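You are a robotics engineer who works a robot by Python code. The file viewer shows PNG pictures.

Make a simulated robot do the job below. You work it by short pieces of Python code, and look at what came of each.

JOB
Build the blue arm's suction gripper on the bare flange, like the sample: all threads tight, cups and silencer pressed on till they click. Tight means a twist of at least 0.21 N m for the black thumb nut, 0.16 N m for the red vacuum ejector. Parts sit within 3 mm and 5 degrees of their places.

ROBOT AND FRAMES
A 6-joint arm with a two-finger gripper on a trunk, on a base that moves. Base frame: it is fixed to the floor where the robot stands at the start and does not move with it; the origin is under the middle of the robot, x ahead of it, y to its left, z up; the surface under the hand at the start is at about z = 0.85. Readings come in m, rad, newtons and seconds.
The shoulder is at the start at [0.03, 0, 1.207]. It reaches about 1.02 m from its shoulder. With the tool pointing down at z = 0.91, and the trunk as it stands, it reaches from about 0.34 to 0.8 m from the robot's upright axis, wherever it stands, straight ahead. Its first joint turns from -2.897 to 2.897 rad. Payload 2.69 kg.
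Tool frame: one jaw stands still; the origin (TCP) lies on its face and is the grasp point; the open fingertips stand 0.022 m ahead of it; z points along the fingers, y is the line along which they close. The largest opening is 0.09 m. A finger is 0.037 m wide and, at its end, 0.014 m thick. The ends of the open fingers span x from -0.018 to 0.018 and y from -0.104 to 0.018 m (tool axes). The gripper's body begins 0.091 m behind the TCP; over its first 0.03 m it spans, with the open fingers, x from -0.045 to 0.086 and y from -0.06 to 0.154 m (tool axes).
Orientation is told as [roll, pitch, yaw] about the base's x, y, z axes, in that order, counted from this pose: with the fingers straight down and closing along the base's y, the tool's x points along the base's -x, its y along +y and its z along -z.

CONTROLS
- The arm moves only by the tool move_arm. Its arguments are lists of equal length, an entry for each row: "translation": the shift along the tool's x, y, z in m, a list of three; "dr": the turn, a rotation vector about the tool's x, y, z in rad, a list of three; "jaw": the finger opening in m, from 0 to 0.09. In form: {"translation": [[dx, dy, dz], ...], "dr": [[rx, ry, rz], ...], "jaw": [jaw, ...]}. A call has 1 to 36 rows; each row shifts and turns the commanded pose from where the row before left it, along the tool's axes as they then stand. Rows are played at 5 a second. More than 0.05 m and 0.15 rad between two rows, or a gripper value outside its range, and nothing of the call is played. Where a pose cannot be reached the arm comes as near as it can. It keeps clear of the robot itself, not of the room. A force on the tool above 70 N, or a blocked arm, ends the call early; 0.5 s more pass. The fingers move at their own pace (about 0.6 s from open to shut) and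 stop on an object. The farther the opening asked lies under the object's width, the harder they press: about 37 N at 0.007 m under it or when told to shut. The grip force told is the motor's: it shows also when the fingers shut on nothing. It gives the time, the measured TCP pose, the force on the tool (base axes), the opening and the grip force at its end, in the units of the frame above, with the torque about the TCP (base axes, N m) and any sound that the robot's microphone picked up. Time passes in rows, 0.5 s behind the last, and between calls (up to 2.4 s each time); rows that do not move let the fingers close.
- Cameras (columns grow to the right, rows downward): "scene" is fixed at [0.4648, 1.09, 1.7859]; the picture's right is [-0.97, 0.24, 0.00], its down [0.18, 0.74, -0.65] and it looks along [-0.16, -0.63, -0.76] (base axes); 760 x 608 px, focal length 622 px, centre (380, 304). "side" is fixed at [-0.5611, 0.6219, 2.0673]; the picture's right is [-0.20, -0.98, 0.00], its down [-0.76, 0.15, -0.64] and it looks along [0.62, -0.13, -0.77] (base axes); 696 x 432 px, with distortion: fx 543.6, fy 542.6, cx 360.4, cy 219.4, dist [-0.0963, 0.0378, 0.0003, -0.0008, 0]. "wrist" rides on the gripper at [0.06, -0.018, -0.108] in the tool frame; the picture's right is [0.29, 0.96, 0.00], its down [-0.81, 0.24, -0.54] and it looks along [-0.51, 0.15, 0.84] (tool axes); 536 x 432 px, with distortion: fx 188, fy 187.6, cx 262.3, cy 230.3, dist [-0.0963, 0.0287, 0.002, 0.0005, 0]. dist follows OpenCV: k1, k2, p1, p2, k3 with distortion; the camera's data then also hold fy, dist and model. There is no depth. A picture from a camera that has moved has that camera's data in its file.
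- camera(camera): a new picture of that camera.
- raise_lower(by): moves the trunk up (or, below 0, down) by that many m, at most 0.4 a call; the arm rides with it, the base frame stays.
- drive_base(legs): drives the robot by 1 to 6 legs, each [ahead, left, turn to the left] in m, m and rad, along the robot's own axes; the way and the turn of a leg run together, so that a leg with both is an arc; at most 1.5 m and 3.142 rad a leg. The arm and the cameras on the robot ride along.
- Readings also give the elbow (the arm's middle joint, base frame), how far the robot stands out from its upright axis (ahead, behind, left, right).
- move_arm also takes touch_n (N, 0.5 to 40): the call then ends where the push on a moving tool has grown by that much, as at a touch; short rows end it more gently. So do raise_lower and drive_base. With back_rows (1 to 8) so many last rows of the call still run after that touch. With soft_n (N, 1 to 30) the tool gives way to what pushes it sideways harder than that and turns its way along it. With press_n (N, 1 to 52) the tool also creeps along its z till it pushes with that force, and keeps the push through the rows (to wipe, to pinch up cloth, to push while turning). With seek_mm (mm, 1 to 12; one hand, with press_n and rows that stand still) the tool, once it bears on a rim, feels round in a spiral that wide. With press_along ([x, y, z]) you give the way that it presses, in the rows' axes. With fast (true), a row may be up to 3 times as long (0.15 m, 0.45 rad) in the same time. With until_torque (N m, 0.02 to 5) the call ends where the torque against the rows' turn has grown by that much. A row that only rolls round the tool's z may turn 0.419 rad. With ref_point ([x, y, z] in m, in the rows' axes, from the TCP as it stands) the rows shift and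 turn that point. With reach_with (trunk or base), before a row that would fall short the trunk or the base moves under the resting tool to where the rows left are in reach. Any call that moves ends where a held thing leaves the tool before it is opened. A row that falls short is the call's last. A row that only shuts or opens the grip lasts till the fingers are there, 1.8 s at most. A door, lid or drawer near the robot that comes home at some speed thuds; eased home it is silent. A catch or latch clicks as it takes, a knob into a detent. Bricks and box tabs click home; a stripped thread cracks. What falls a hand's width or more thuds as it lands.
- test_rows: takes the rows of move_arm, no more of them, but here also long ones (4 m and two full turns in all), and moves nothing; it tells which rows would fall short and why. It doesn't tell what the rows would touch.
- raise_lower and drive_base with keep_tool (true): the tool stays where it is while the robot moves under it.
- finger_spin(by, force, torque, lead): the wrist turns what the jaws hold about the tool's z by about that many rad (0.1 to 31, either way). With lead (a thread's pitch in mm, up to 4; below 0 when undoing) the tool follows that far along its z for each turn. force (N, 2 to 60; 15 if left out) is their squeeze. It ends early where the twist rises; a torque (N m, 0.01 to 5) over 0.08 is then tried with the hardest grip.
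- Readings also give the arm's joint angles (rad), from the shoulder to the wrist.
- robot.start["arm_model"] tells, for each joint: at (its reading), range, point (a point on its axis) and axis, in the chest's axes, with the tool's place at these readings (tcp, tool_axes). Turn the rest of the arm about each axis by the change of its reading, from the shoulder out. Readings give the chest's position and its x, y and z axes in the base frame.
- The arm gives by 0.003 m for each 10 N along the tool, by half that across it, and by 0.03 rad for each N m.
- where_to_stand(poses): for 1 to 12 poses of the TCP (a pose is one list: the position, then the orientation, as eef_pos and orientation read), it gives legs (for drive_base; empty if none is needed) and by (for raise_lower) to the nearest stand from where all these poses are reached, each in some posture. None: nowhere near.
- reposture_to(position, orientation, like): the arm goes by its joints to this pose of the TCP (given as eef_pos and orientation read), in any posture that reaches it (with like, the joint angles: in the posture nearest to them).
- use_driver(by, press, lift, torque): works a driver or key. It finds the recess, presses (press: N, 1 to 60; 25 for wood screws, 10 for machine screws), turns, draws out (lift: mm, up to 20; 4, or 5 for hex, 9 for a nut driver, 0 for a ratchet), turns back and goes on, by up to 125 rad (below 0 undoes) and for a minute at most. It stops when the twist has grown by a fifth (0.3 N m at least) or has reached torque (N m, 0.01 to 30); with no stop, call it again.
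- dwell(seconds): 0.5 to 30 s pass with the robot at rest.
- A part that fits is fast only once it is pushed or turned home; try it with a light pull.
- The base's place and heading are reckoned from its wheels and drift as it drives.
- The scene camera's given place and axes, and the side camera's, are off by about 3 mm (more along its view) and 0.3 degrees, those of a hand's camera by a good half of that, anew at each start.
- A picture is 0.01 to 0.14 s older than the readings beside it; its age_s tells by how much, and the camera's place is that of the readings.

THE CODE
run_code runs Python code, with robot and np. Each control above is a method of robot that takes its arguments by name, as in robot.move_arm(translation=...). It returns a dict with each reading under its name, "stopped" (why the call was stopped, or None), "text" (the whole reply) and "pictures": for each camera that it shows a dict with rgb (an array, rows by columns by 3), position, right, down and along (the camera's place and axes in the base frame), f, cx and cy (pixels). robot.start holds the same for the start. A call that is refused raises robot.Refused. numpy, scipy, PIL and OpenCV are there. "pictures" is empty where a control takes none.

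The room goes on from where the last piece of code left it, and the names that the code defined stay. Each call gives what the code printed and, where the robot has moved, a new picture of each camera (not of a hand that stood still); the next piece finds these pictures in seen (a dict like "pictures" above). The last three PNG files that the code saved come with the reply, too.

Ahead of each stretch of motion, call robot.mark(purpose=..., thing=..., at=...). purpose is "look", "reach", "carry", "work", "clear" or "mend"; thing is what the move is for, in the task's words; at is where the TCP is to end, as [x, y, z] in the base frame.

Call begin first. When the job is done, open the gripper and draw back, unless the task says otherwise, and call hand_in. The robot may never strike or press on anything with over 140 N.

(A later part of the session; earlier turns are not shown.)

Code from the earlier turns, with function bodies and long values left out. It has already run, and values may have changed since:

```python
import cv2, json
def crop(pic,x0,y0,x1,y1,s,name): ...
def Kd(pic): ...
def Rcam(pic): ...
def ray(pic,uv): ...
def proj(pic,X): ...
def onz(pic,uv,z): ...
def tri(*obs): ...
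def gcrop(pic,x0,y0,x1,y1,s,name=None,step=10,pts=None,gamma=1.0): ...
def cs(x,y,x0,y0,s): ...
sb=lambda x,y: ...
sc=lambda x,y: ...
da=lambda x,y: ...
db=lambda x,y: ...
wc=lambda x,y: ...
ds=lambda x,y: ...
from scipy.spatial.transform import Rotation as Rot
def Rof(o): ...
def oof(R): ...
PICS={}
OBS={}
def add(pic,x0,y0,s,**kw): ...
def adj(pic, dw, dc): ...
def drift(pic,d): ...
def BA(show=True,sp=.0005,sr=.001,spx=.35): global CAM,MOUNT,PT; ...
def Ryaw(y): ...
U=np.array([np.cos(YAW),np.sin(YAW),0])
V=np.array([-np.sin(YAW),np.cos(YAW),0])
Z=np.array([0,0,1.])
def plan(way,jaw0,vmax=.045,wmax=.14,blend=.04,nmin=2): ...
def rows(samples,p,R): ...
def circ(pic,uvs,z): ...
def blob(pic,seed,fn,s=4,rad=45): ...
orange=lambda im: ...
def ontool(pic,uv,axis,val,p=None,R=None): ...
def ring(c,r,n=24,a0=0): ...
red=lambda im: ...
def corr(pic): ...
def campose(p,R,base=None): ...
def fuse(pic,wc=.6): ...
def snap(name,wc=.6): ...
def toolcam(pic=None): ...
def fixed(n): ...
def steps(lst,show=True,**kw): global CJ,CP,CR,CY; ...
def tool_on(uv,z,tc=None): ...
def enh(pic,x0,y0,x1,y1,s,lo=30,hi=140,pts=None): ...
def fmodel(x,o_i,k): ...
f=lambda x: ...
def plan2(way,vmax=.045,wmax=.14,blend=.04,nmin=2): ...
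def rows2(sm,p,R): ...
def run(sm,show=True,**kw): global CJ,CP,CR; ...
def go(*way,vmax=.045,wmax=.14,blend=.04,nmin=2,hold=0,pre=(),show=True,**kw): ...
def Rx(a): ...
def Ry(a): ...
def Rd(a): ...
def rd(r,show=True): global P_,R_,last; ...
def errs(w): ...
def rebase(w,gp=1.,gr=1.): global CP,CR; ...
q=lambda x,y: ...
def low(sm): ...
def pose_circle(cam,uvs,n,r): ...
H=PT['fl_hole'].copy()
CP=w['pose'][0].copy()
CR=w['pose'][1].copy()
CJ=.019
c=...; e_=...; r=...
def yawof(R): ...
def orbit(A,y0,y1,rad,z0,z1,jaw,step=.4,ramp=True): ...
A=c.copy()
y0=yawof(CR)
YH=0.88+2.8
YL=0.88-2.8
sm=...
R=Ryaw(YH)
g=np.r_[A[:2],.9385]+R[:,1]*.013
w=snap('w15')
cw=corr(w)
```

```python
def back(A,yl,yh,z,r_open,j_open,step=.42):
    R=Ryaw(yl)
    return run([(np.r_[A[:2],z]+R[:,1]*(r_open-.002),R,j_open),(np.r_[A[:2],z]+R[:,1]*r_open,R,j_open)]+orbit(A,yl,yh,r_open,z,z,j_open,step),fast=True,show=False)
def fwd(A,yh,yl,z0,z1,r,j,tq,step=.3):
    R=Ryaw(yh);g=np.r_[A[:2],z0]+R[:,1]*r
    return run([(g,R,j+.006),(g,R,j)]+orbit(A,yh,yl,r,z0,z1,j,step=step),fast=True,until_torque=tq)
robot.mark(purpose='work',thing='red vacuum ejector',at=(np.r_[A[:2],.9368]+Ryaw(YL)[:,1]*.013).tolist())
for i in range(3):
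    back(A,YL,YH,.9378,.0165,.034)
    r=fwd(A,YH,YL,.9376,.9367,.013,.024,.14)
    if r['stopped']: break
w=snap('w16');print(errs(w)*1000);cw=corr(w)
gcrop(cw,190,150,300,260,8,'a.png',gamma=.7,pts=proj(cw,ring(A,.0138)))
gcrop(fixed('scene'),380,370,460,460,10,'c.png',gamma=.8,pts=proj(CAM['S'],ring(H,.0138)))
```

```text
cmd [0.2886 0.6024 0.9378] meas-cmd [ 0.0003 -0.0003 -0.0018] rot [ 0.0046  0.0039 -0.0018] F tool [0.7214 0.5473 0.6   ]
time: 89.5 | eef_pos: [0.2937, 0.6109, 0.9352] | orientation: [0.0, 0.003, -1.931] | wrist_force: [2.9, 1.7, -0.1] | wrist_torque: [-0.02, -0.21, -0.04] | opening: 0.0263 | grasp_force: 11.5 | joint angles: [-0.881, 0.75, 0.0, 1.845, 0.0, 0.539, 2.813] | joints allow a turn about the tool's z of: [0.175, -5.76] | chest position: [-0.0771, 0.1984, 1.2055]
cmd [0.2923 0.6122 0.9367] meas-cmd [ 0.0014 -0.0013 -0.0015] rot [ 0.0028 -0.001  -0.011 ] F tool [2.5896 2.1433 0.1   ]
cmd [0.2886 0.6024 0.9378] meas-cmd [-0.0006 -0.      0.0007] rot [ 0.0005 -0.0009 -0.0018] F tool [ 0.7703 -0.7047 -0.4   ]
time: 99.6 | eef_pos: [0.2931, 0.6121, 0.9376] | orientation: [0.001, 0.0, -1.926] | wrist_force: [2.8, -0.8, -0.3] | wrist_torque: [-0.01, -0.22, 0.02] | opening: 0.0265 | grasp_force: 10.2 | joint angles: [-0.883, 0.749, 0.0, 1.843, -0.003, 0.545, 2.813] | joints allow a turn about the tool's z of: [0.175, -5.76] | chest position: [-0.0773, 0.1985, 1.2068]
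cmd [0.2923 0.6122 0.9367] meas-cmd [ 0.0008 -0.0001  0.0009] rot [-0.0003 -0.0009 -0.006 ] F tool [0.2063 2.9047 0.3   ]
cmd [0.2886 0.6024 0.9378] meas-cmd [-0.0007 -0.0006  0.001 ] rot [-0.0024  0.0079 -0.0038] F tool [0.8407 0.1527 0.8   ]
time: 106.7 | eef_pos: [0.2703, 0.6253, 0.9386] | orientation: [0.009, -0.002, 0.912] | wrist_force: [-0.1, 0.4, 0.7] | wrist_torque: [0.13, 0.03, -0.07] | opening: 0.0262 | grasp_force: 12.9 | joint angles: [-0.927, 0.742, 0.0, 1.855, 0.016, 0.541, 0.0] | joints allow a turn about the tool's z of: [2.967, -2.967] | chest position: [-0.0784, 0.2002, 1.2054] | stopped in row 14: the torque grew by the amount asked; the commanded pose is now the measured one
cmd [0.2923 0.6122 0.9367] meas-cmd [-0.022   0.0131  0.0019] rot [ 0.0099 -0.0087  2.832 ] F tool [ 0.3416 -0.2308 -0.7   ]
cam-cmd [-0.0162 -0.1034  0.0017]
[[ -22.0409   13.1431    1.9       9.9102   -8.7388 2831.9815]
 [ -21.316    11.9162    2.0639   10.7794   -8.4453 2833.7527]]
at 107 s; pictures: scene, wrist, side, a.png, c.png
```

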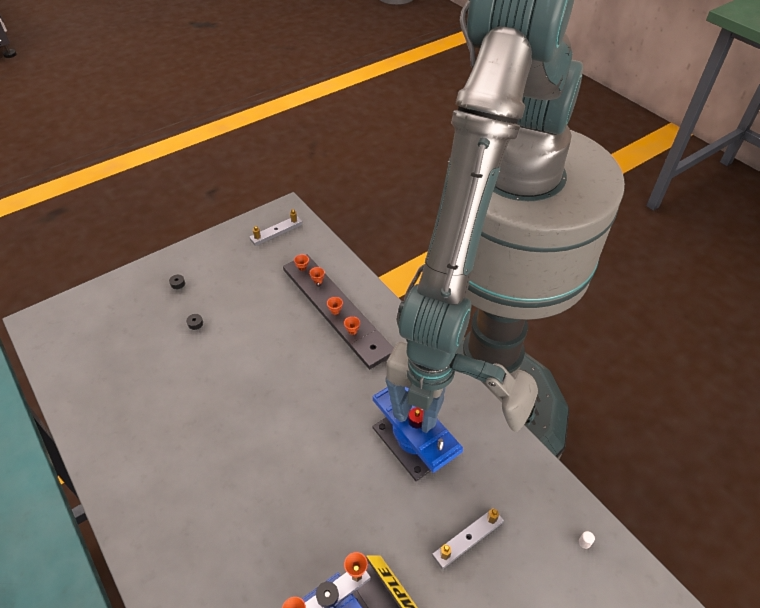

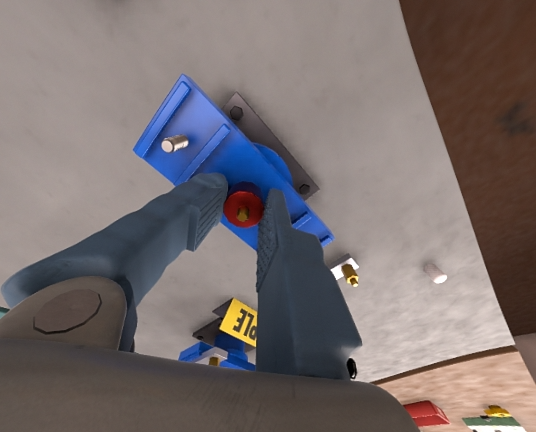

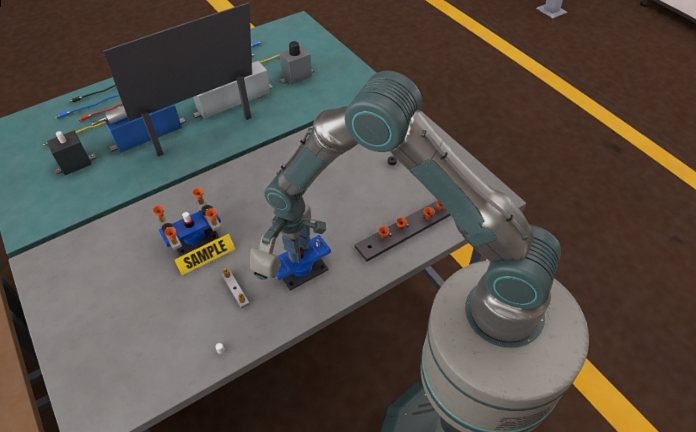

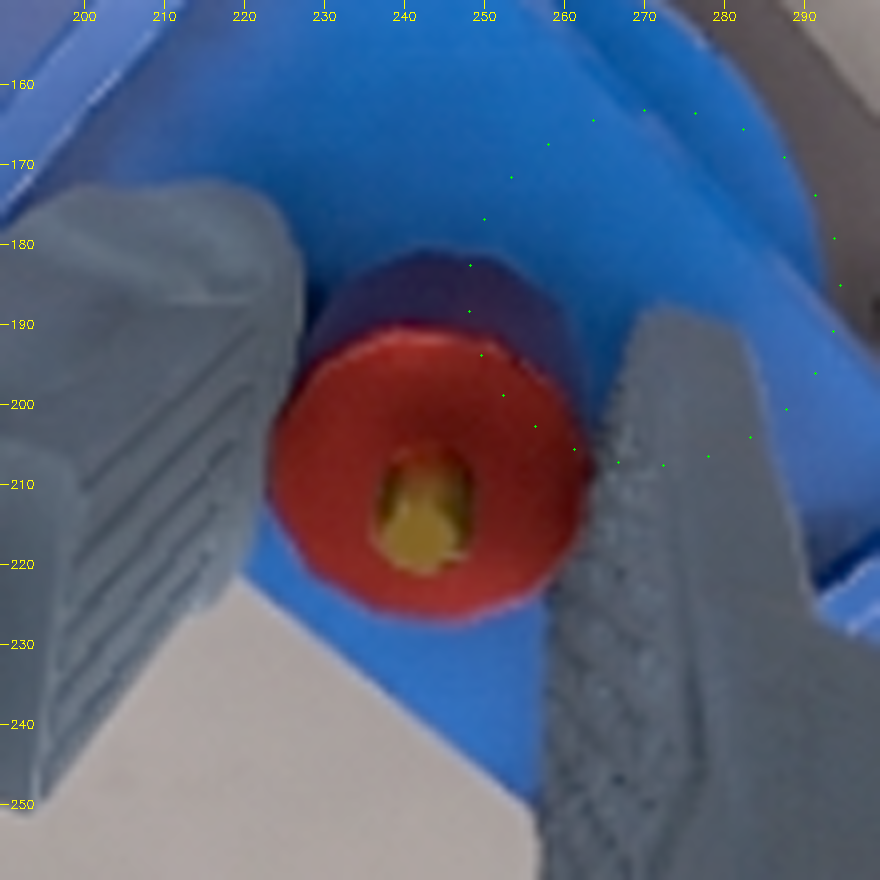

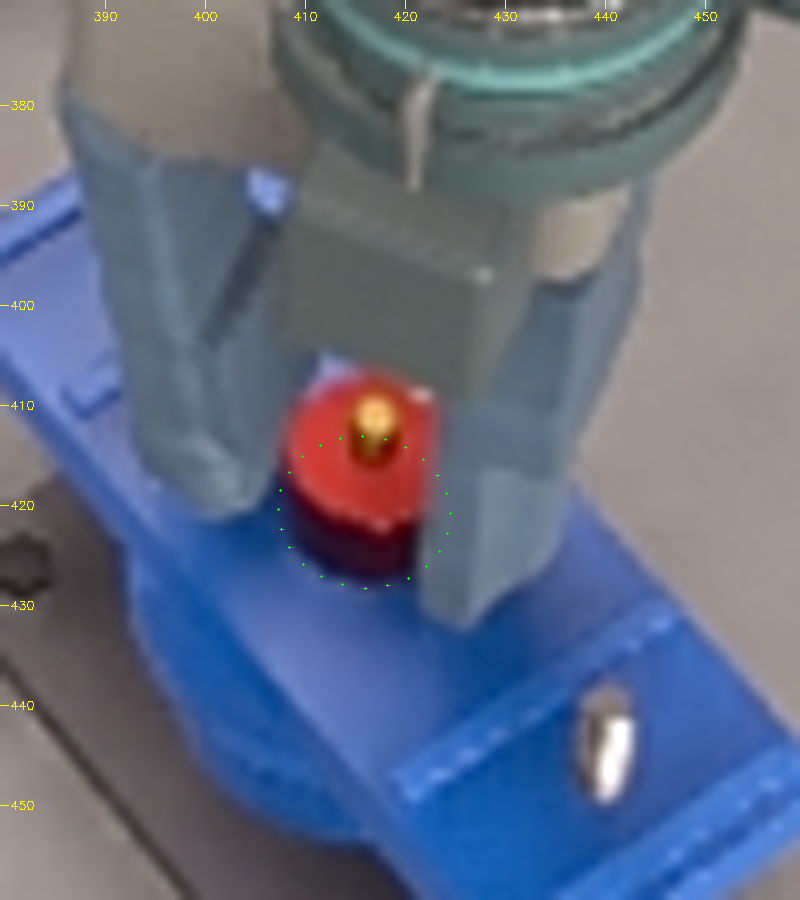

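```python
def reset(w):
    global CP,CR
    fuse(w,0);CP=w['pose'][0].copy();CR=w['pose'][1].copy();w['cmd']=(CP.copy(),CR.copy());print('reset',CP,oof(CR))
def twist(r,A): return r['wrist_torque'][2]+np.cross(np.array(r['eef_pos'])-A,r['wrist_force'])[2]
w=PICS['w16'];reset(w);cw=corr(w)
c,r,e_=circ(cw,[cs(x,y,190,150,8) for x,y in [(400,326),(485,333),(552,382),(588,455),(581,535),(535,598),(455,622),(372,613),(303,568),(266,490),(272,420),(320,357)]],H[2]+.020);print(c-H,r,e_)
A=c.copy();y0=yawof(CR)+.1;R=Ryaw(y0);g=np.r_[A[:2],.9362]+R[:,1]*.013
robot.mark(purpose='work',thing='red vacuum ejector',at=g.tolist())
run([(CP+R[:,1]*.001,R,.031),(g+R[:,1]*.001,R,.031),(g,R,.031),(g,R,.021),(g,R,.021)])
print('twist',twist(last,A))
r=run(orbit(A,y0,y0-.8,.013,.9362,.9362,.021,step=.03,ramp=False),until_torque=.22)
print('twist',twist(r,A),'turned',y0-r['orientation'][2])
w=snap('w17');reset(w)
gcrop(w,190,150,300,260,8,'a.png',gamma=.7)
```

```text
reset [0.2707 0.6247 0.9387] [ 0.0092 -0.0018  0.9129]
[ 0.0005 -0.0005  0.02  ] 0.013830252114380864 0.00018900872215693682
time: 108.1 | eef_pos: [0.2697, 0.6237, 0.9355] | orientation: [0.002, 0.002, 1.015] | wrist_force: [2.0, -1.3, 2.2] | mean force: [1.38, -1.73, 0.73] | wrist_torque: [0.09, 0.21, 0.01] | opening: 0.0264 | grasp_force: 26.3 | joint angles: [-0.929, 0.745, 0.0, 1.861, 0.003, 0.536, -0.091] | joints allow a turn about the tool's z of: [2.967, -2.967] | chest position: [-0.0783, 0.2, 1.2054]
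cmd [0.2698 0.623  0.9362] meas-cmd [-0.0001  0.0007 -0.0007] rot [-0.0006  0.0028  0.0021] F tool [ 0.0441 -2.385  -2.2   ]
twist 0.009201084636288007
time: 109.3 | eef_pos: [0.27, 0.6242, 0.9355] | orientation: [-0.002, 0.002, 0.961] | wrist_force: [0.6, -0.9, -0.4] | wrist_torque: [0.03, -0.01, 0.01] | opening: 0.0264 | grasp_force: 22.4 | joint angles: [-0.93, 0.745, 0.0, 1.859, -0.003, 0.538, -0.024] | joints allow a turn about the tool's z of: [2.967, -2.967] | chest position: [-0.0782, 0.2003, 1.2054] | stopped in row 3: the torque grew by the amount asked; the commanded pose is now the measured one
cmd [0.278  0.6288 0.9362] meas-cmd [-0.008  -0.0046 -0.0007] rot [-0.0028  0.0006  0.7481] F tool [-0.3963 -1.0065  0.4   ]
twist 0.014843508149200156 turned 0.05190375614900222
cam-cmd [ 0.0159 -0.0198  0.0001]
reset [0.27   0.6238 0.9358] [-0.0023  0.0027  0.961 ]
at 109 s; pictures: scene, wrist, side, a.png
```

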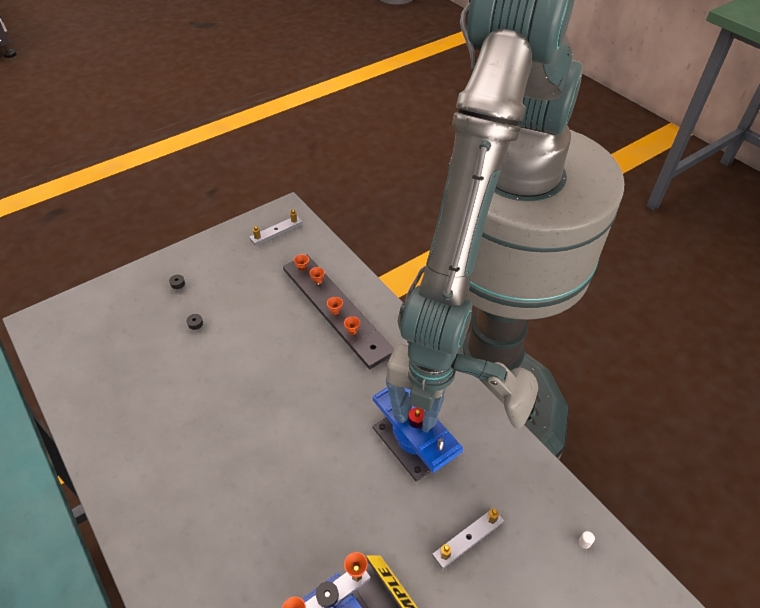

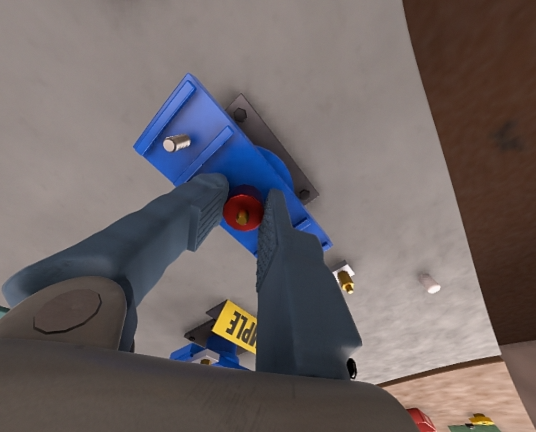

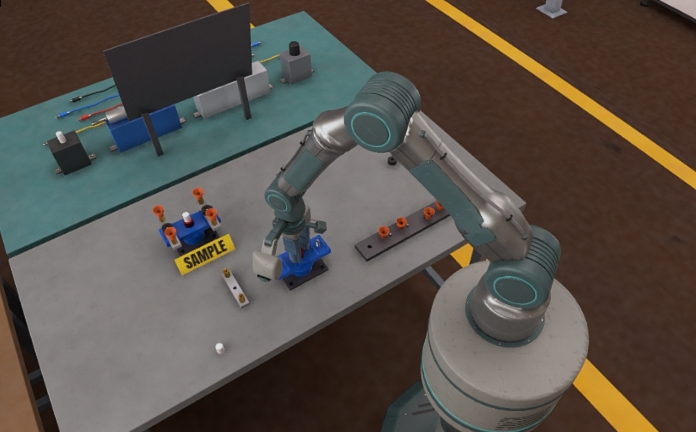

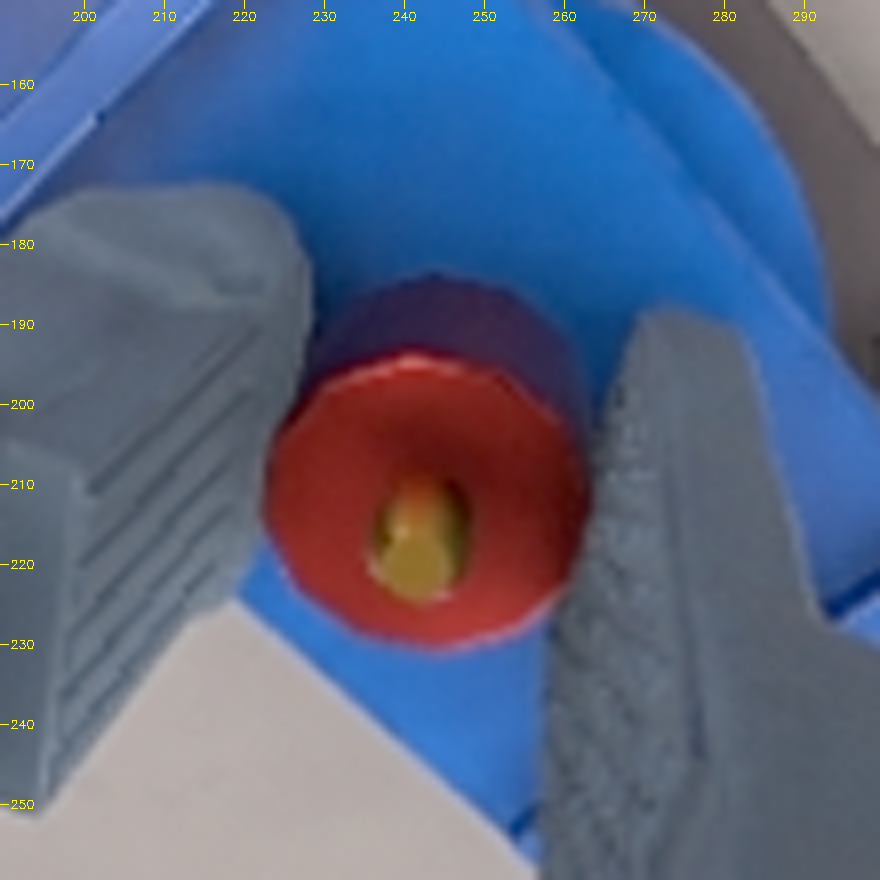

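```python
def turn_about(A,d,n=1,jaw=None):
    out=[]
    for i in range(1,n+1):
        Q=Rot.from_rotvec([0,0,d*i/n]).as_matrix();out.append((A+Q@(CP-A),Q@CR,CJ if jaw is None else jaw))
    return out
Ax=CP-CR[:,1]*.013
robot.mark(purpose='work',thing='red vacuum ejector',at=CP.tolist())
for i in range(6):
    r=run(turn_about(Ax,-.02),until_torque=.35,show=False)
    tw=twist(r,Ax);print(i,'twist',round(tw,3),r['wrist_torque'],r['wrist_force'],r['opening'],r['grasp_force'],r['orientation'],r['stopped'],r.get('heard'))
    if tw>.22 or r['stopped']:break
```

```text
cmd [0.2702 0.624  0.9358] meas-cmd [-0.0011 -0.0012  0.0003] rot [-0.0002  0.0054  0.009 ] F tool [-0.4586 -1.6455  0.4025]
0 twist 0.247 [-0.03, 0.08, 0.25] [1.6, -0.6, -0.4] 0.0263 22.6 [0.002, 0.006, 0.95] None None
at 110 s; pictures: scene, wrist, side
```

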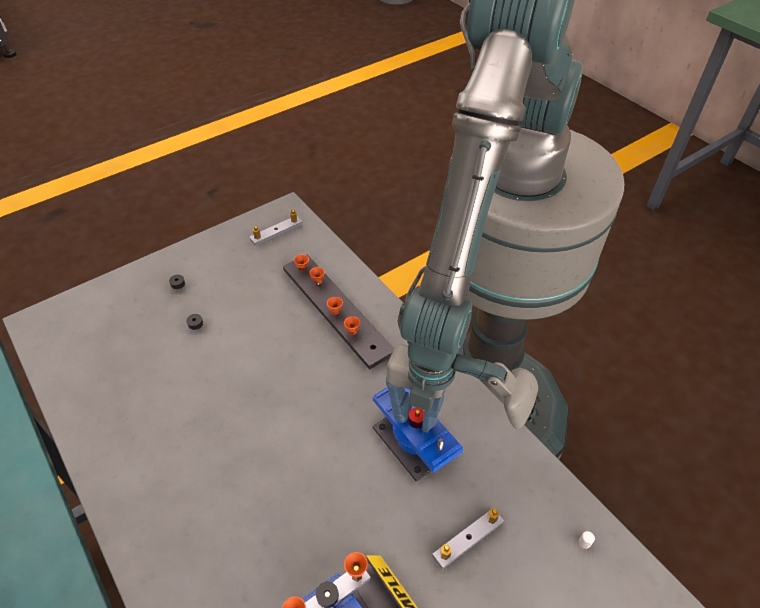

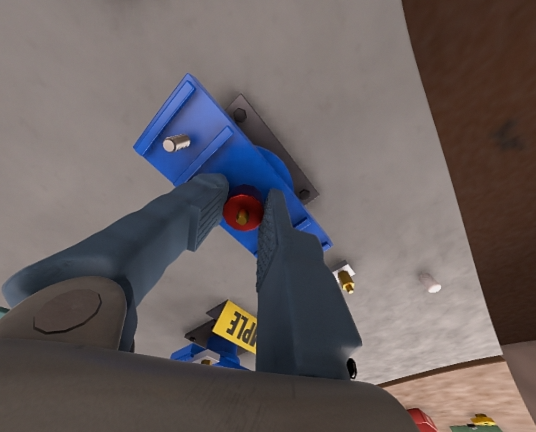

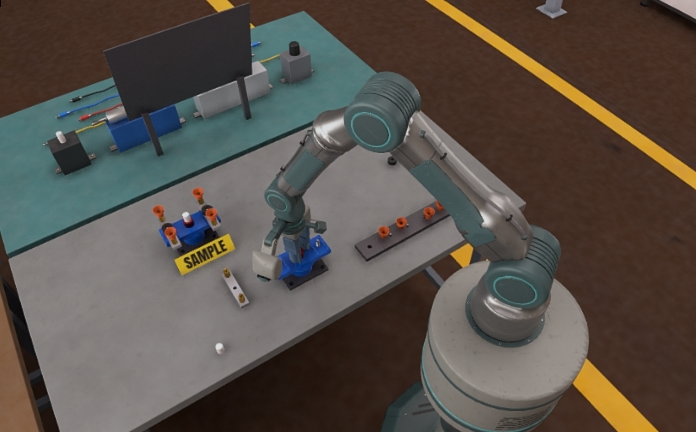

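```python
gcrop(corr(PICS['w10']),0,160,110,270,9,'a.png')
gcrop(corr(PICS['w11']),50,125,140,220,10,'b.png')
gcrop(corr(PICS['w14']),0,0,170,200,5,'c.png')
c9=CAM['w9']
def vert(cam,uv,base):
    o,v=ray(cam,uv);t=np.linalg.lstsq(np.c_[v,-Z],base-o,rcond=None)[0];return t[1]
zb=PT['bar2_hole'][2]
q=lambda x,y:cs(x,y,0,190,9)
b=onz(c9,q(868,262),zb);print('corner',b,(b-PT['bar2_hole'])@U,(b-PT['bar2_hole'])@V,'thick',vert(c9,q(882,322),b))
for lo,hi in [((740,322),(705,172)),((660,326),(618,178)),((780,290),(747,145))]:
    b=onz(c9,q(*lo),zb);print('hex',(b-PT['bar2_hole'])@U,(b-PT['bar2_hole'])@V,'h',vert(c9,q(*hi),b))
b=PT['bar2_hole']+U*.046;print('barb top',vert(c9,q(648,80),b))
p9,R9=PICS['w9']['pose'];p9=p9+CAM['w9']['position']-corr(PICS['w9'])['position']
for n,u,h in [('fix end out',(225,335),.0145),('fix end in',(255,372),.0145),('mov in',(462,475),.018),('mov in2',(435,487),.018),('mov end',(428,515),.018),('mov end2',(450,545),.018),('mov out',(480,578),.018),('pad top',(655,417),.014)]:
    print(n,ontool(CAM['S'],cs(*u,380,360,10),0,h,p9,R9))
```

```text
corner [0.3071 0.8059 0.8592] 0.05947599549945569 -0.012301536273034765 thick -0.010119032552049764
hex 0.04213982331659635 -0.0073008226054320875 h 0.02227463096329382
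hex 0.038671810665716864 -0.0003155812420939919 h 0.021641356998059958
hex 0.050030831448584646 -0.007043745651969715 h 0.022007046888240667
barb top 0.03129509670082411
fix end out [0.0145 0.0101 0.0214]
fix end in [0.0145 0.0022 0.021 ]
mov in [ 0.018  -0.0307  0.0051]
mov in2 [ 0.018  -0.0304  0.0097]
mov end [ 0.018  -0.0339  0.0133]
mov end2 [ 0.018  -0.0399  0.0133]
mov out [ 0.018  -0.0468  0.0125]
pad top [ 0.014  -0.0352 -0.0274]
at 110 s; pictures: a.png, b.png, c.png
```

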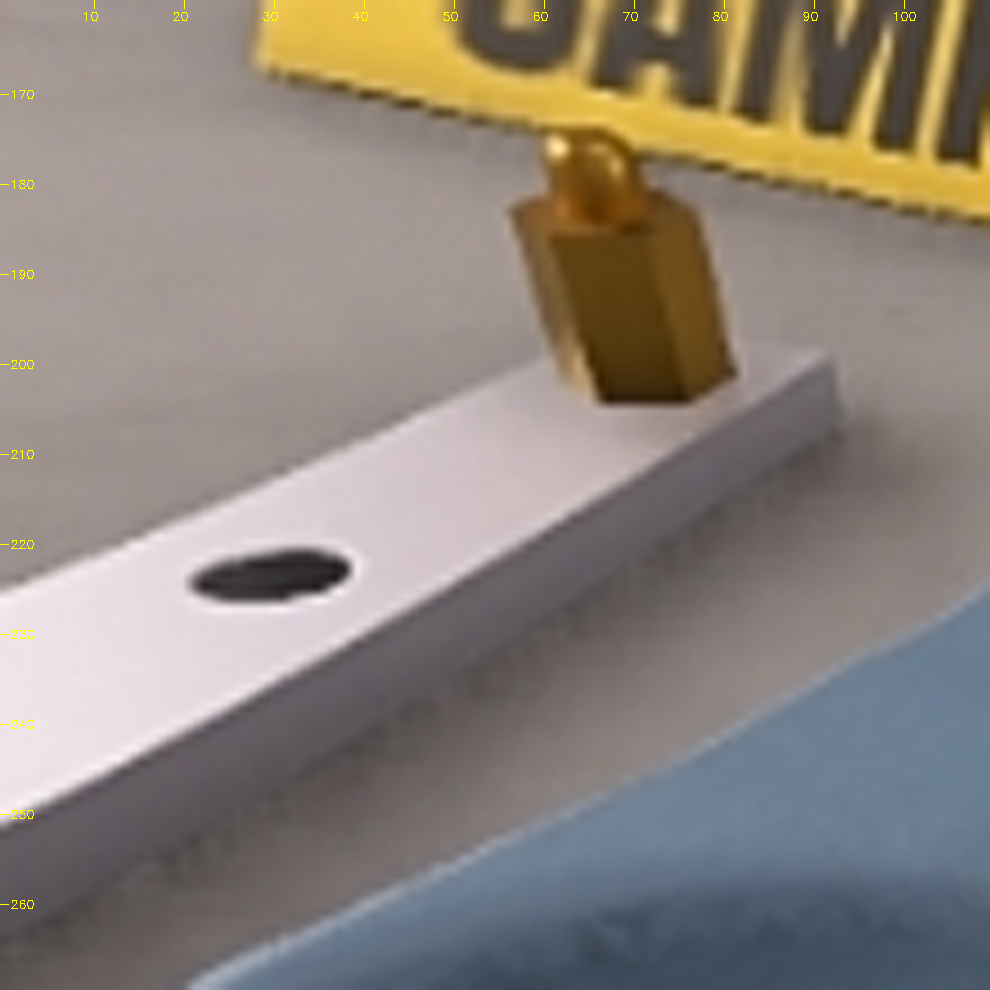

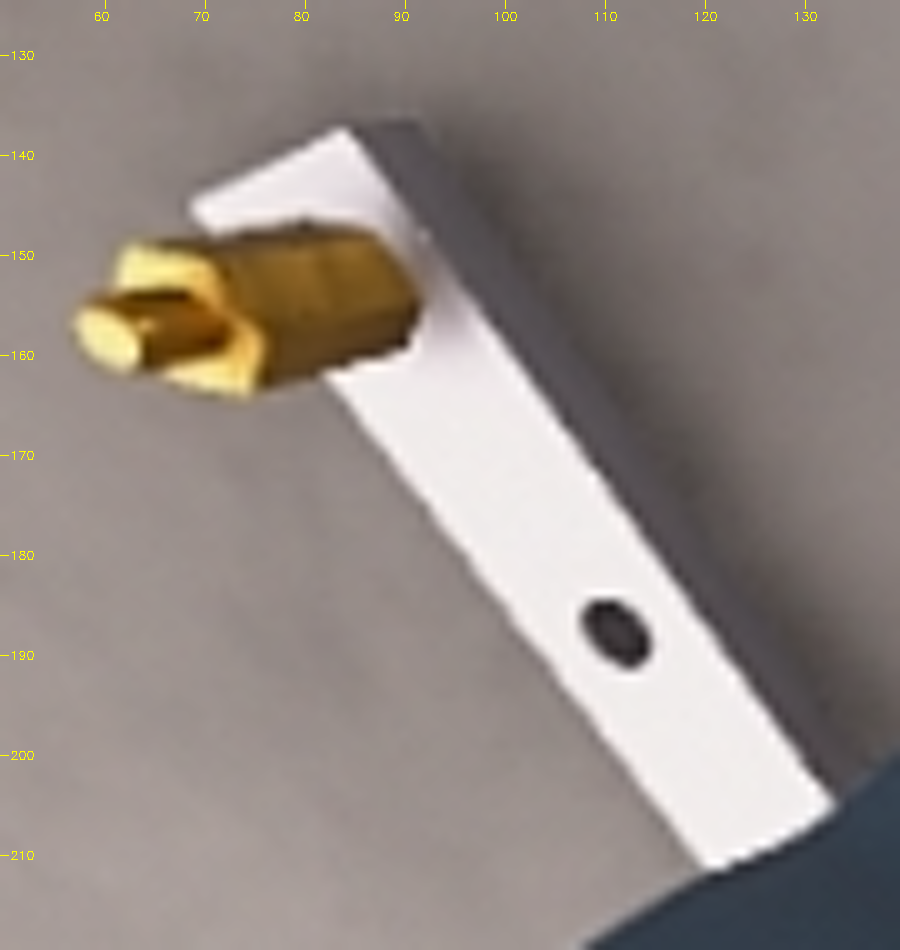

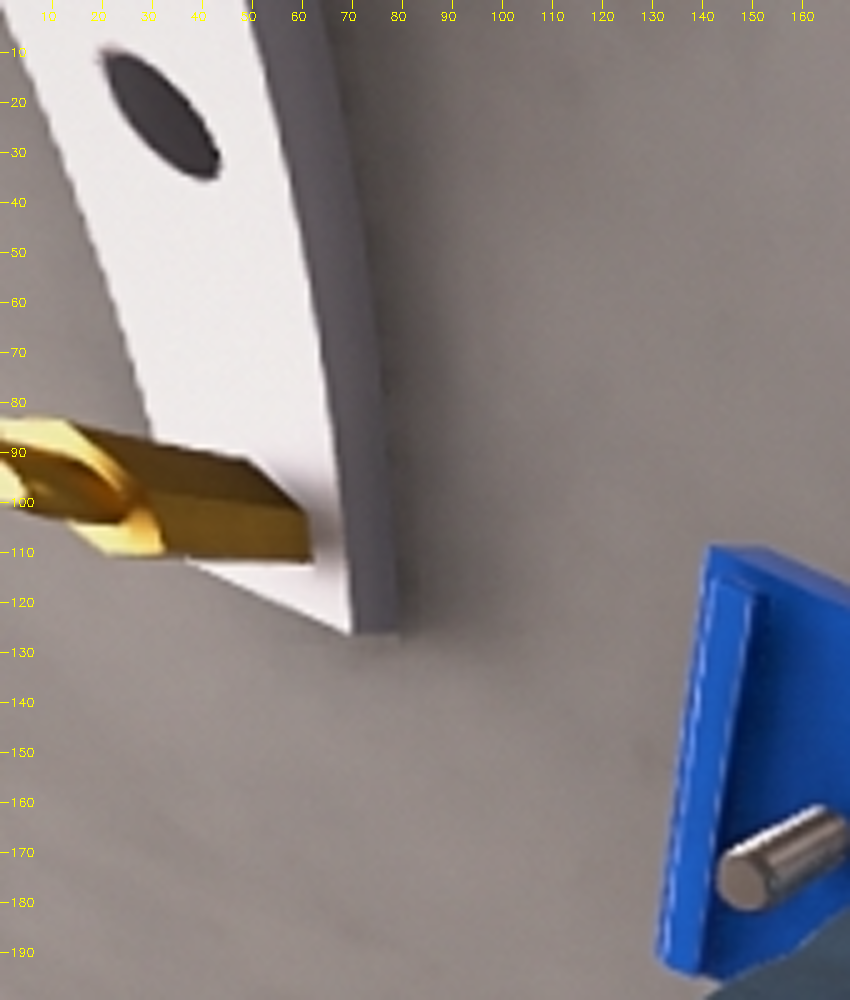

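```python
add('w10',0,160,9,bar2_hole=(273,574));add('w11',50,125,10,bar2_hole=(616,633),bar2_n2=(108,340));add('w14',0,0,5,bar2_hole=(165,118),studB_top=(743,880))
for k,pts_,o in [('w11',[(346,127),(836,803)],(50,125,10)),('w11',[(189,203),(710,872)],(50,125,10)),('w14',[(246,0),(353,632)],(0,0,5)),('w10',[(832,352),(0,826)],(0,160,9))]:
    X=np.array([onz(corr(PICS[k]),cs(*u,*o),zb) for u in pts_]);d=X[0]-X[1];print(k,np.degrees(np.arctan(d[1]/d[0])),(X-PT['bar2_hole'])@V)
B2=PT['bar2_hole'].copy();Rb=Rd(112)
Pb=np.r_[B2[:2],.925]+Rb[:,1]*.017
pre=turn_about(Ax,.02,1,.031);a=pre[0][0]+CR[:,1]*.003+Z*.002;pre.append((a,pre[0][1],.033))
robot.mark(purpose='clear',thing='red vacuum ejector',at=(a+Z*.05).tolist())
run(pre,show=False)
robot.mark(purpose='reach',thing='cup bar',at=Pb.tolist())
go((a+Z*.06,Rd(60),.033),(Pb+Z*.07,Rb,.030),(Pb,Rb,.030),blend=.035,vmax=.04)
w=snap('w18');print(errs(w)*1000);cw=corr(w)
gcrop(cw,140,110,360,260,5,'a.png',pts=proj(cw,[PT[k] for k in('bar2_hole','bar2_n1','bar2_n2')]))
```

```text
w11 21.97225978000339 [-0.0131 -0.013 ]
w11 21.614498675708827 [0.0111 0.0117]
w14 21.56966631701425 [-0.0131 -0.0125]
w10 21.961772596202092 [-0.0129 -0.0129]
cmd [0.2676 0.6256 0.9378] meas-cmd [-0.0002 -0.0013  0.0007] rot [ 0.0011  0.002  -0.002 ] F tool [ 0.408  -0.2848  0.7018]
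time: 113.3 | eef_pos: [0.2297, 0.7892, 0.9258] | orientation: [0.001, -0.002, 1.954] | wrist_force: [-1.2, 0.7, 0.6] | wrist_torque: [-0.01, 0.02, -0.01] | opening: 0.0302 | grasp_force: 0.0 | joint angles: [-1.127, 0.972, 0.0, 1.379, 0.003, 0.785, -0.827] | joints allow a turn about the tool's z of: [3.84, -2.094] | chest position: [-0.078, 0.2004, 1.2064]
cmd [0.2316 0.7886 0.925 ] meas-cmd [-0.0019  0.0006  0.0008] rot [ 0.0015  0.0017 -0.0008] F tool [-1.0986  0.8504 -0.6   ]
cam-cmd [-0.0011 -0.0005  0.0014]
[[-1.8659  0.5589  0.8     1.4804  1.6758 -0.7678]
 [-1.1734 -0.468   1.4761 -0.18    2.1805 -2.364 ]]
at 113 s; pictures: scene, wrist, side, a.png
```

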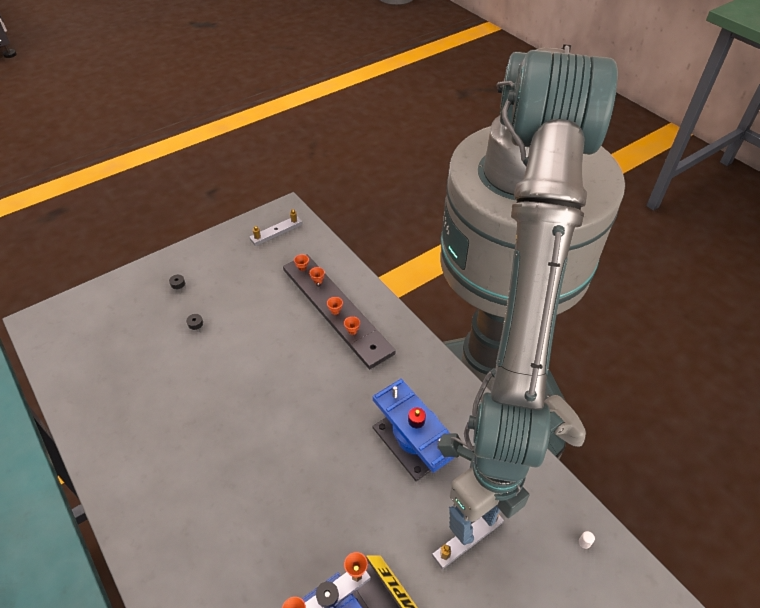

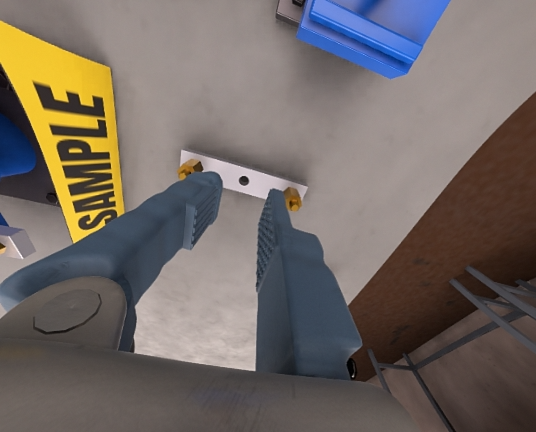

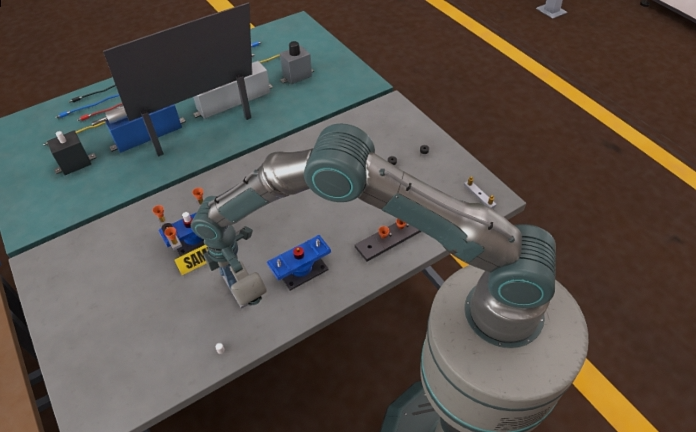

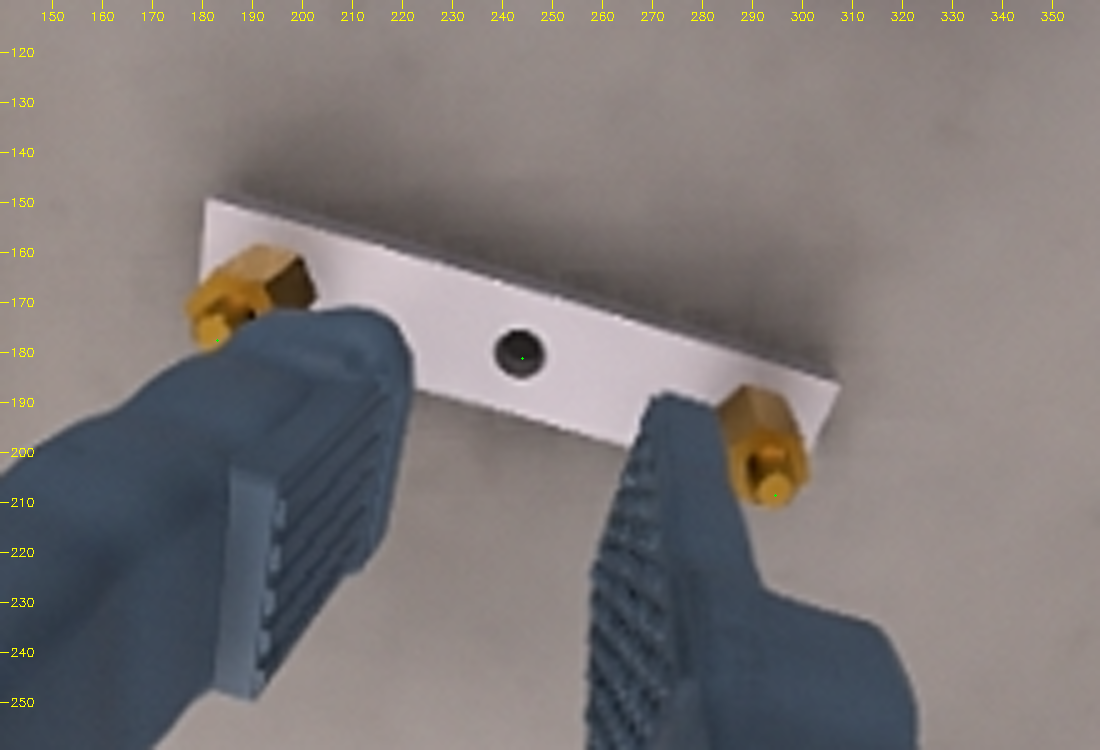

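```python
w=PICS['w18'];rebase(w,.7,.4);cw=corr(w)
add('w18',140,110,5,bar2_hole=(520,353),bar2_n1=(775,490),bar2_n2=(211,333))
X=[onz(cw,OBS[k]['w18'],z) for k,z in [('bar2_hole',.8595),('bar2_n1',.891),('bar2_n2',.891)]];print(np.array(X),np.linalg.norm(X[1]-X[2]),np.degrees(np.arctan2(*(X[2]-X[1])[1::-1])))
Bc=np.r_[np.mean(X,0)[:2],.8845];by=Rb[:,1]
robot.mark(purpose='reach',thing='cup bar',at=(Bc+by*.02).tolist())
r=run([(Bc+by*.016+Z*h,Rb,.027) for h in(.035,.03,.025,.02,.015,.01,.005,.002,0)],touch_n=4)
if not r['stopped']:
    w=snap('w19a')
    r=run([(Bc+by*.0195,Rb,.034),(Bc+by*.0205,Rb,.040),(Bc+by*.0205,Rb,.046),(Bc+by*.0205,Rb,.046)])
w=snap('w19');cw=corr(w)
gcrop(cw,140,130,360,280,5,'a.png',pts=proj(cw,X))
gcrop(fixed('scene'),420,470,530,580,8,'b.png',gamma=.8)
```

```text
rebased [-1.5196  0.0455  1.138   0.6502  1.9282 -1.5659]
[[0.2476 0.7945 0.8595]
 [0.2048 0.7774 0.891 ]
 [0.2906 0.8113 0.891 ]] 0.09223927447316814 21.539891839934636
time: 115.5 | eef_pos: [0.2329, 0.7875, 0.885] | orientation: [0.001, -0.002, 1.954] | wrist_force: [0.1, -0.3, 0.8] | wrist_torque: [0.0, -0.01, 0.02] | opening: 0.027 | grasp_force: 0.1 | joint angles: [-1.124, 1.044, 0.0, 1.358, 0.003, 0.737, -0.833] | joints allow a turn about the tool's z of: [3.84, -2.094] | chest position: [-0.078, 0.2005, 1.2064]
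cmd [0.2329 0.7884 0.8845] meas-cmd [ 0.     -0.0009  0.0005] rot [ 0.0015  0.0017 -0.0008] F tool [ 0.3156  0.0197 -0.8   ]
cam-cmd [-0.     -0.0012  0.0011]
time: 116.6 | eef_pos: [0.229, 0.7849, 0.8844] | orientation: [-0.006, -0.002, 1.953] | wrist_force: [1.0, 0.8, -0.8] | mean force: [-0.05, 0.69, -0.24] | wrist_torque: [-0.01, 0.0, -0.01] | opening: 0.0431 | grasp_force: 0.0 | joint angles: [-1.129, 1.035, 0.0, 1.382, -0.003, 0.714, -0.82] | joints allow a turn about the tool's z of: [3.84, -2.094] | chest position: [-0.078, 0.2005, 1.2064]
cmd [0.2287 0.7867 0.8845] meas-cmd [ 0.0003 -0.0018 -0.0001] rot [ 0.0041 -0.0048 -0.0018] F tool [-0.3671 -1.2269  0.8   ]
cam-cmd [-0.0001 -0.0014 -0.0012]
at 117 s; pictures: scene, wrist, side, a.png, b.png
```

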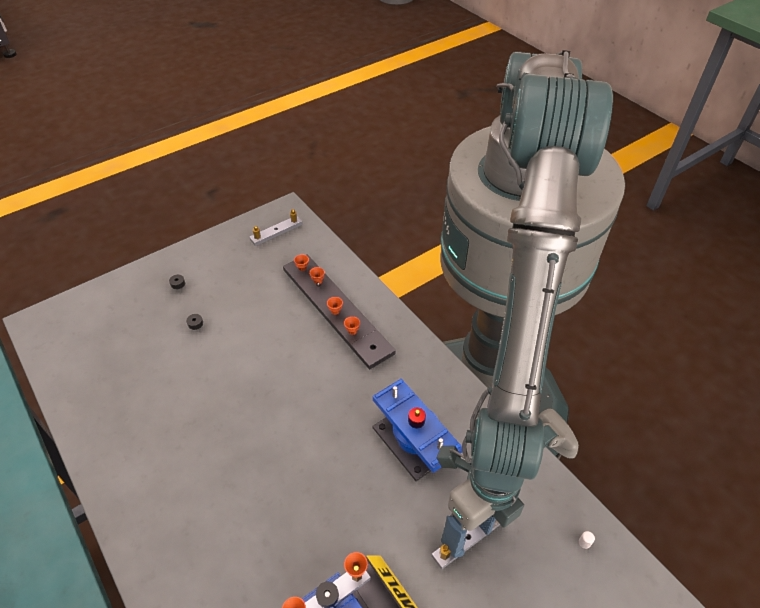

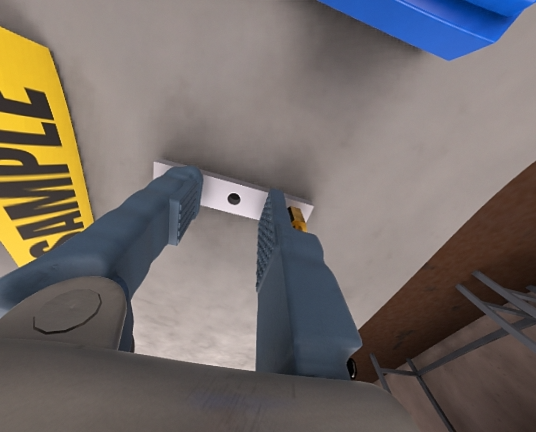

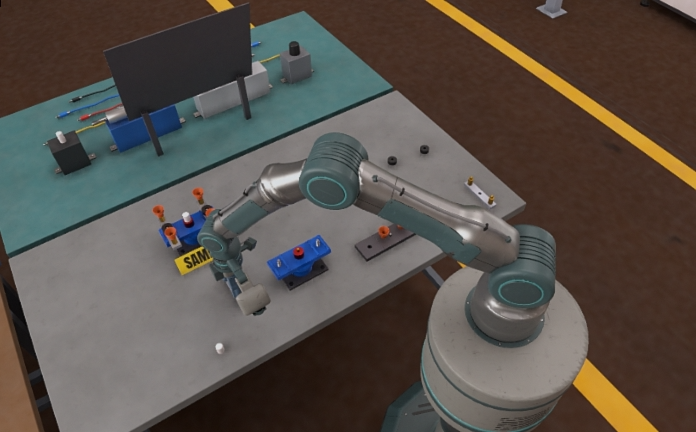

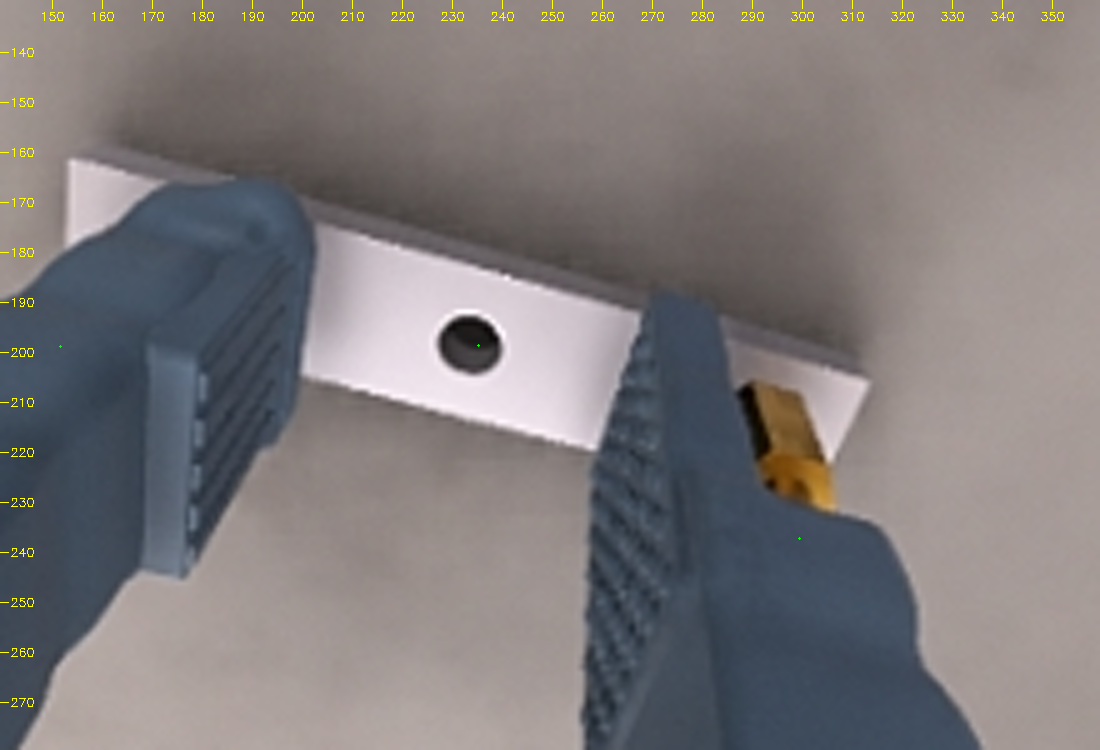

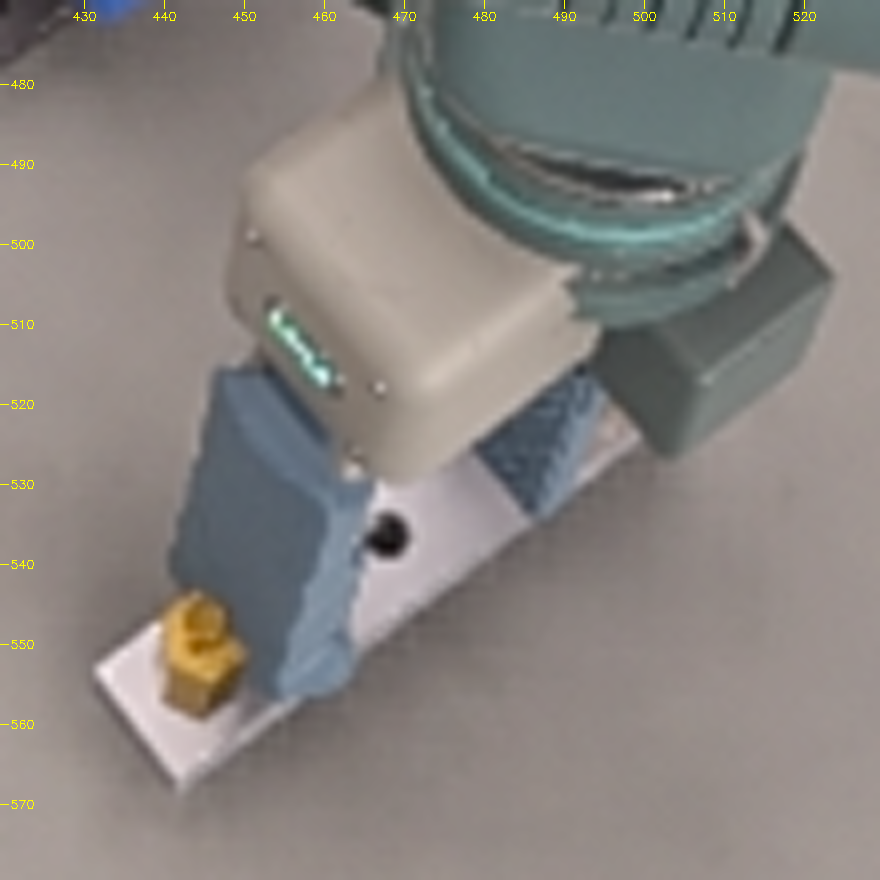

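```python
def dark_center(pic,seed,thr=120,rad=14):
    c=blob(pic,seed,lambda im:im.mean(2)<thr,rad=rad);el=cv2.fitEllipse(c.astype(np.float32));return np.array(el[0]),el[1]
print(dark_center(PICS['w19'],(233.5,198.5)))
robot.mark(purpose='carry',thing='cup bar',at=(CP+Z*.025).tolist())
g=CP.copy()
run([(g,Rb,.0492)]+[(g+Z*h,Rb,.0492) for h in(.004,.013,.025)])
w=snap('w20');print(dark_center(w,(233.5,198.5)))
gcrop(w,140,130,360,280,5,'a.png')
```

```text
(array([233.5215, 198.4681]), (11.003870964050293, 12.362279891967773))
time: 122.9 | eef_pos: [0.2284, 0.7868, 0.9091] | orientation: [-0.004, -0.002, 1.953] | wrist_force: [0.2, -0.3, -0.8] | wrist_torque: [-0.02, 0.02, 0.0] | opening: 0.045 | grasp_force: 0.0 | joint angles: [-1.131, 0.991, 0.0, 1.395, -0.002, 0.749, -0.82] | joints allow a turn about the tool's z of: [3.84, -2.094] | chest position: [-0.0779, 0.2006, 1.2064]
cmd [0.2287 0.7867 0.9095] meas-cmd [-0.0003  0.0001 -0.0004] rot [ 0.0034 -0.003  -0.0018] F tool [ 0.3531 -0.0731  0.8   ]
cam-cmd [-0.0001 -0.0019  0.0003]
(array([232.6715, 198.3824]), (10.573820114135742, 12.32761287689209))
at 123 s; pictures: scene, wrist, side, a.png
```

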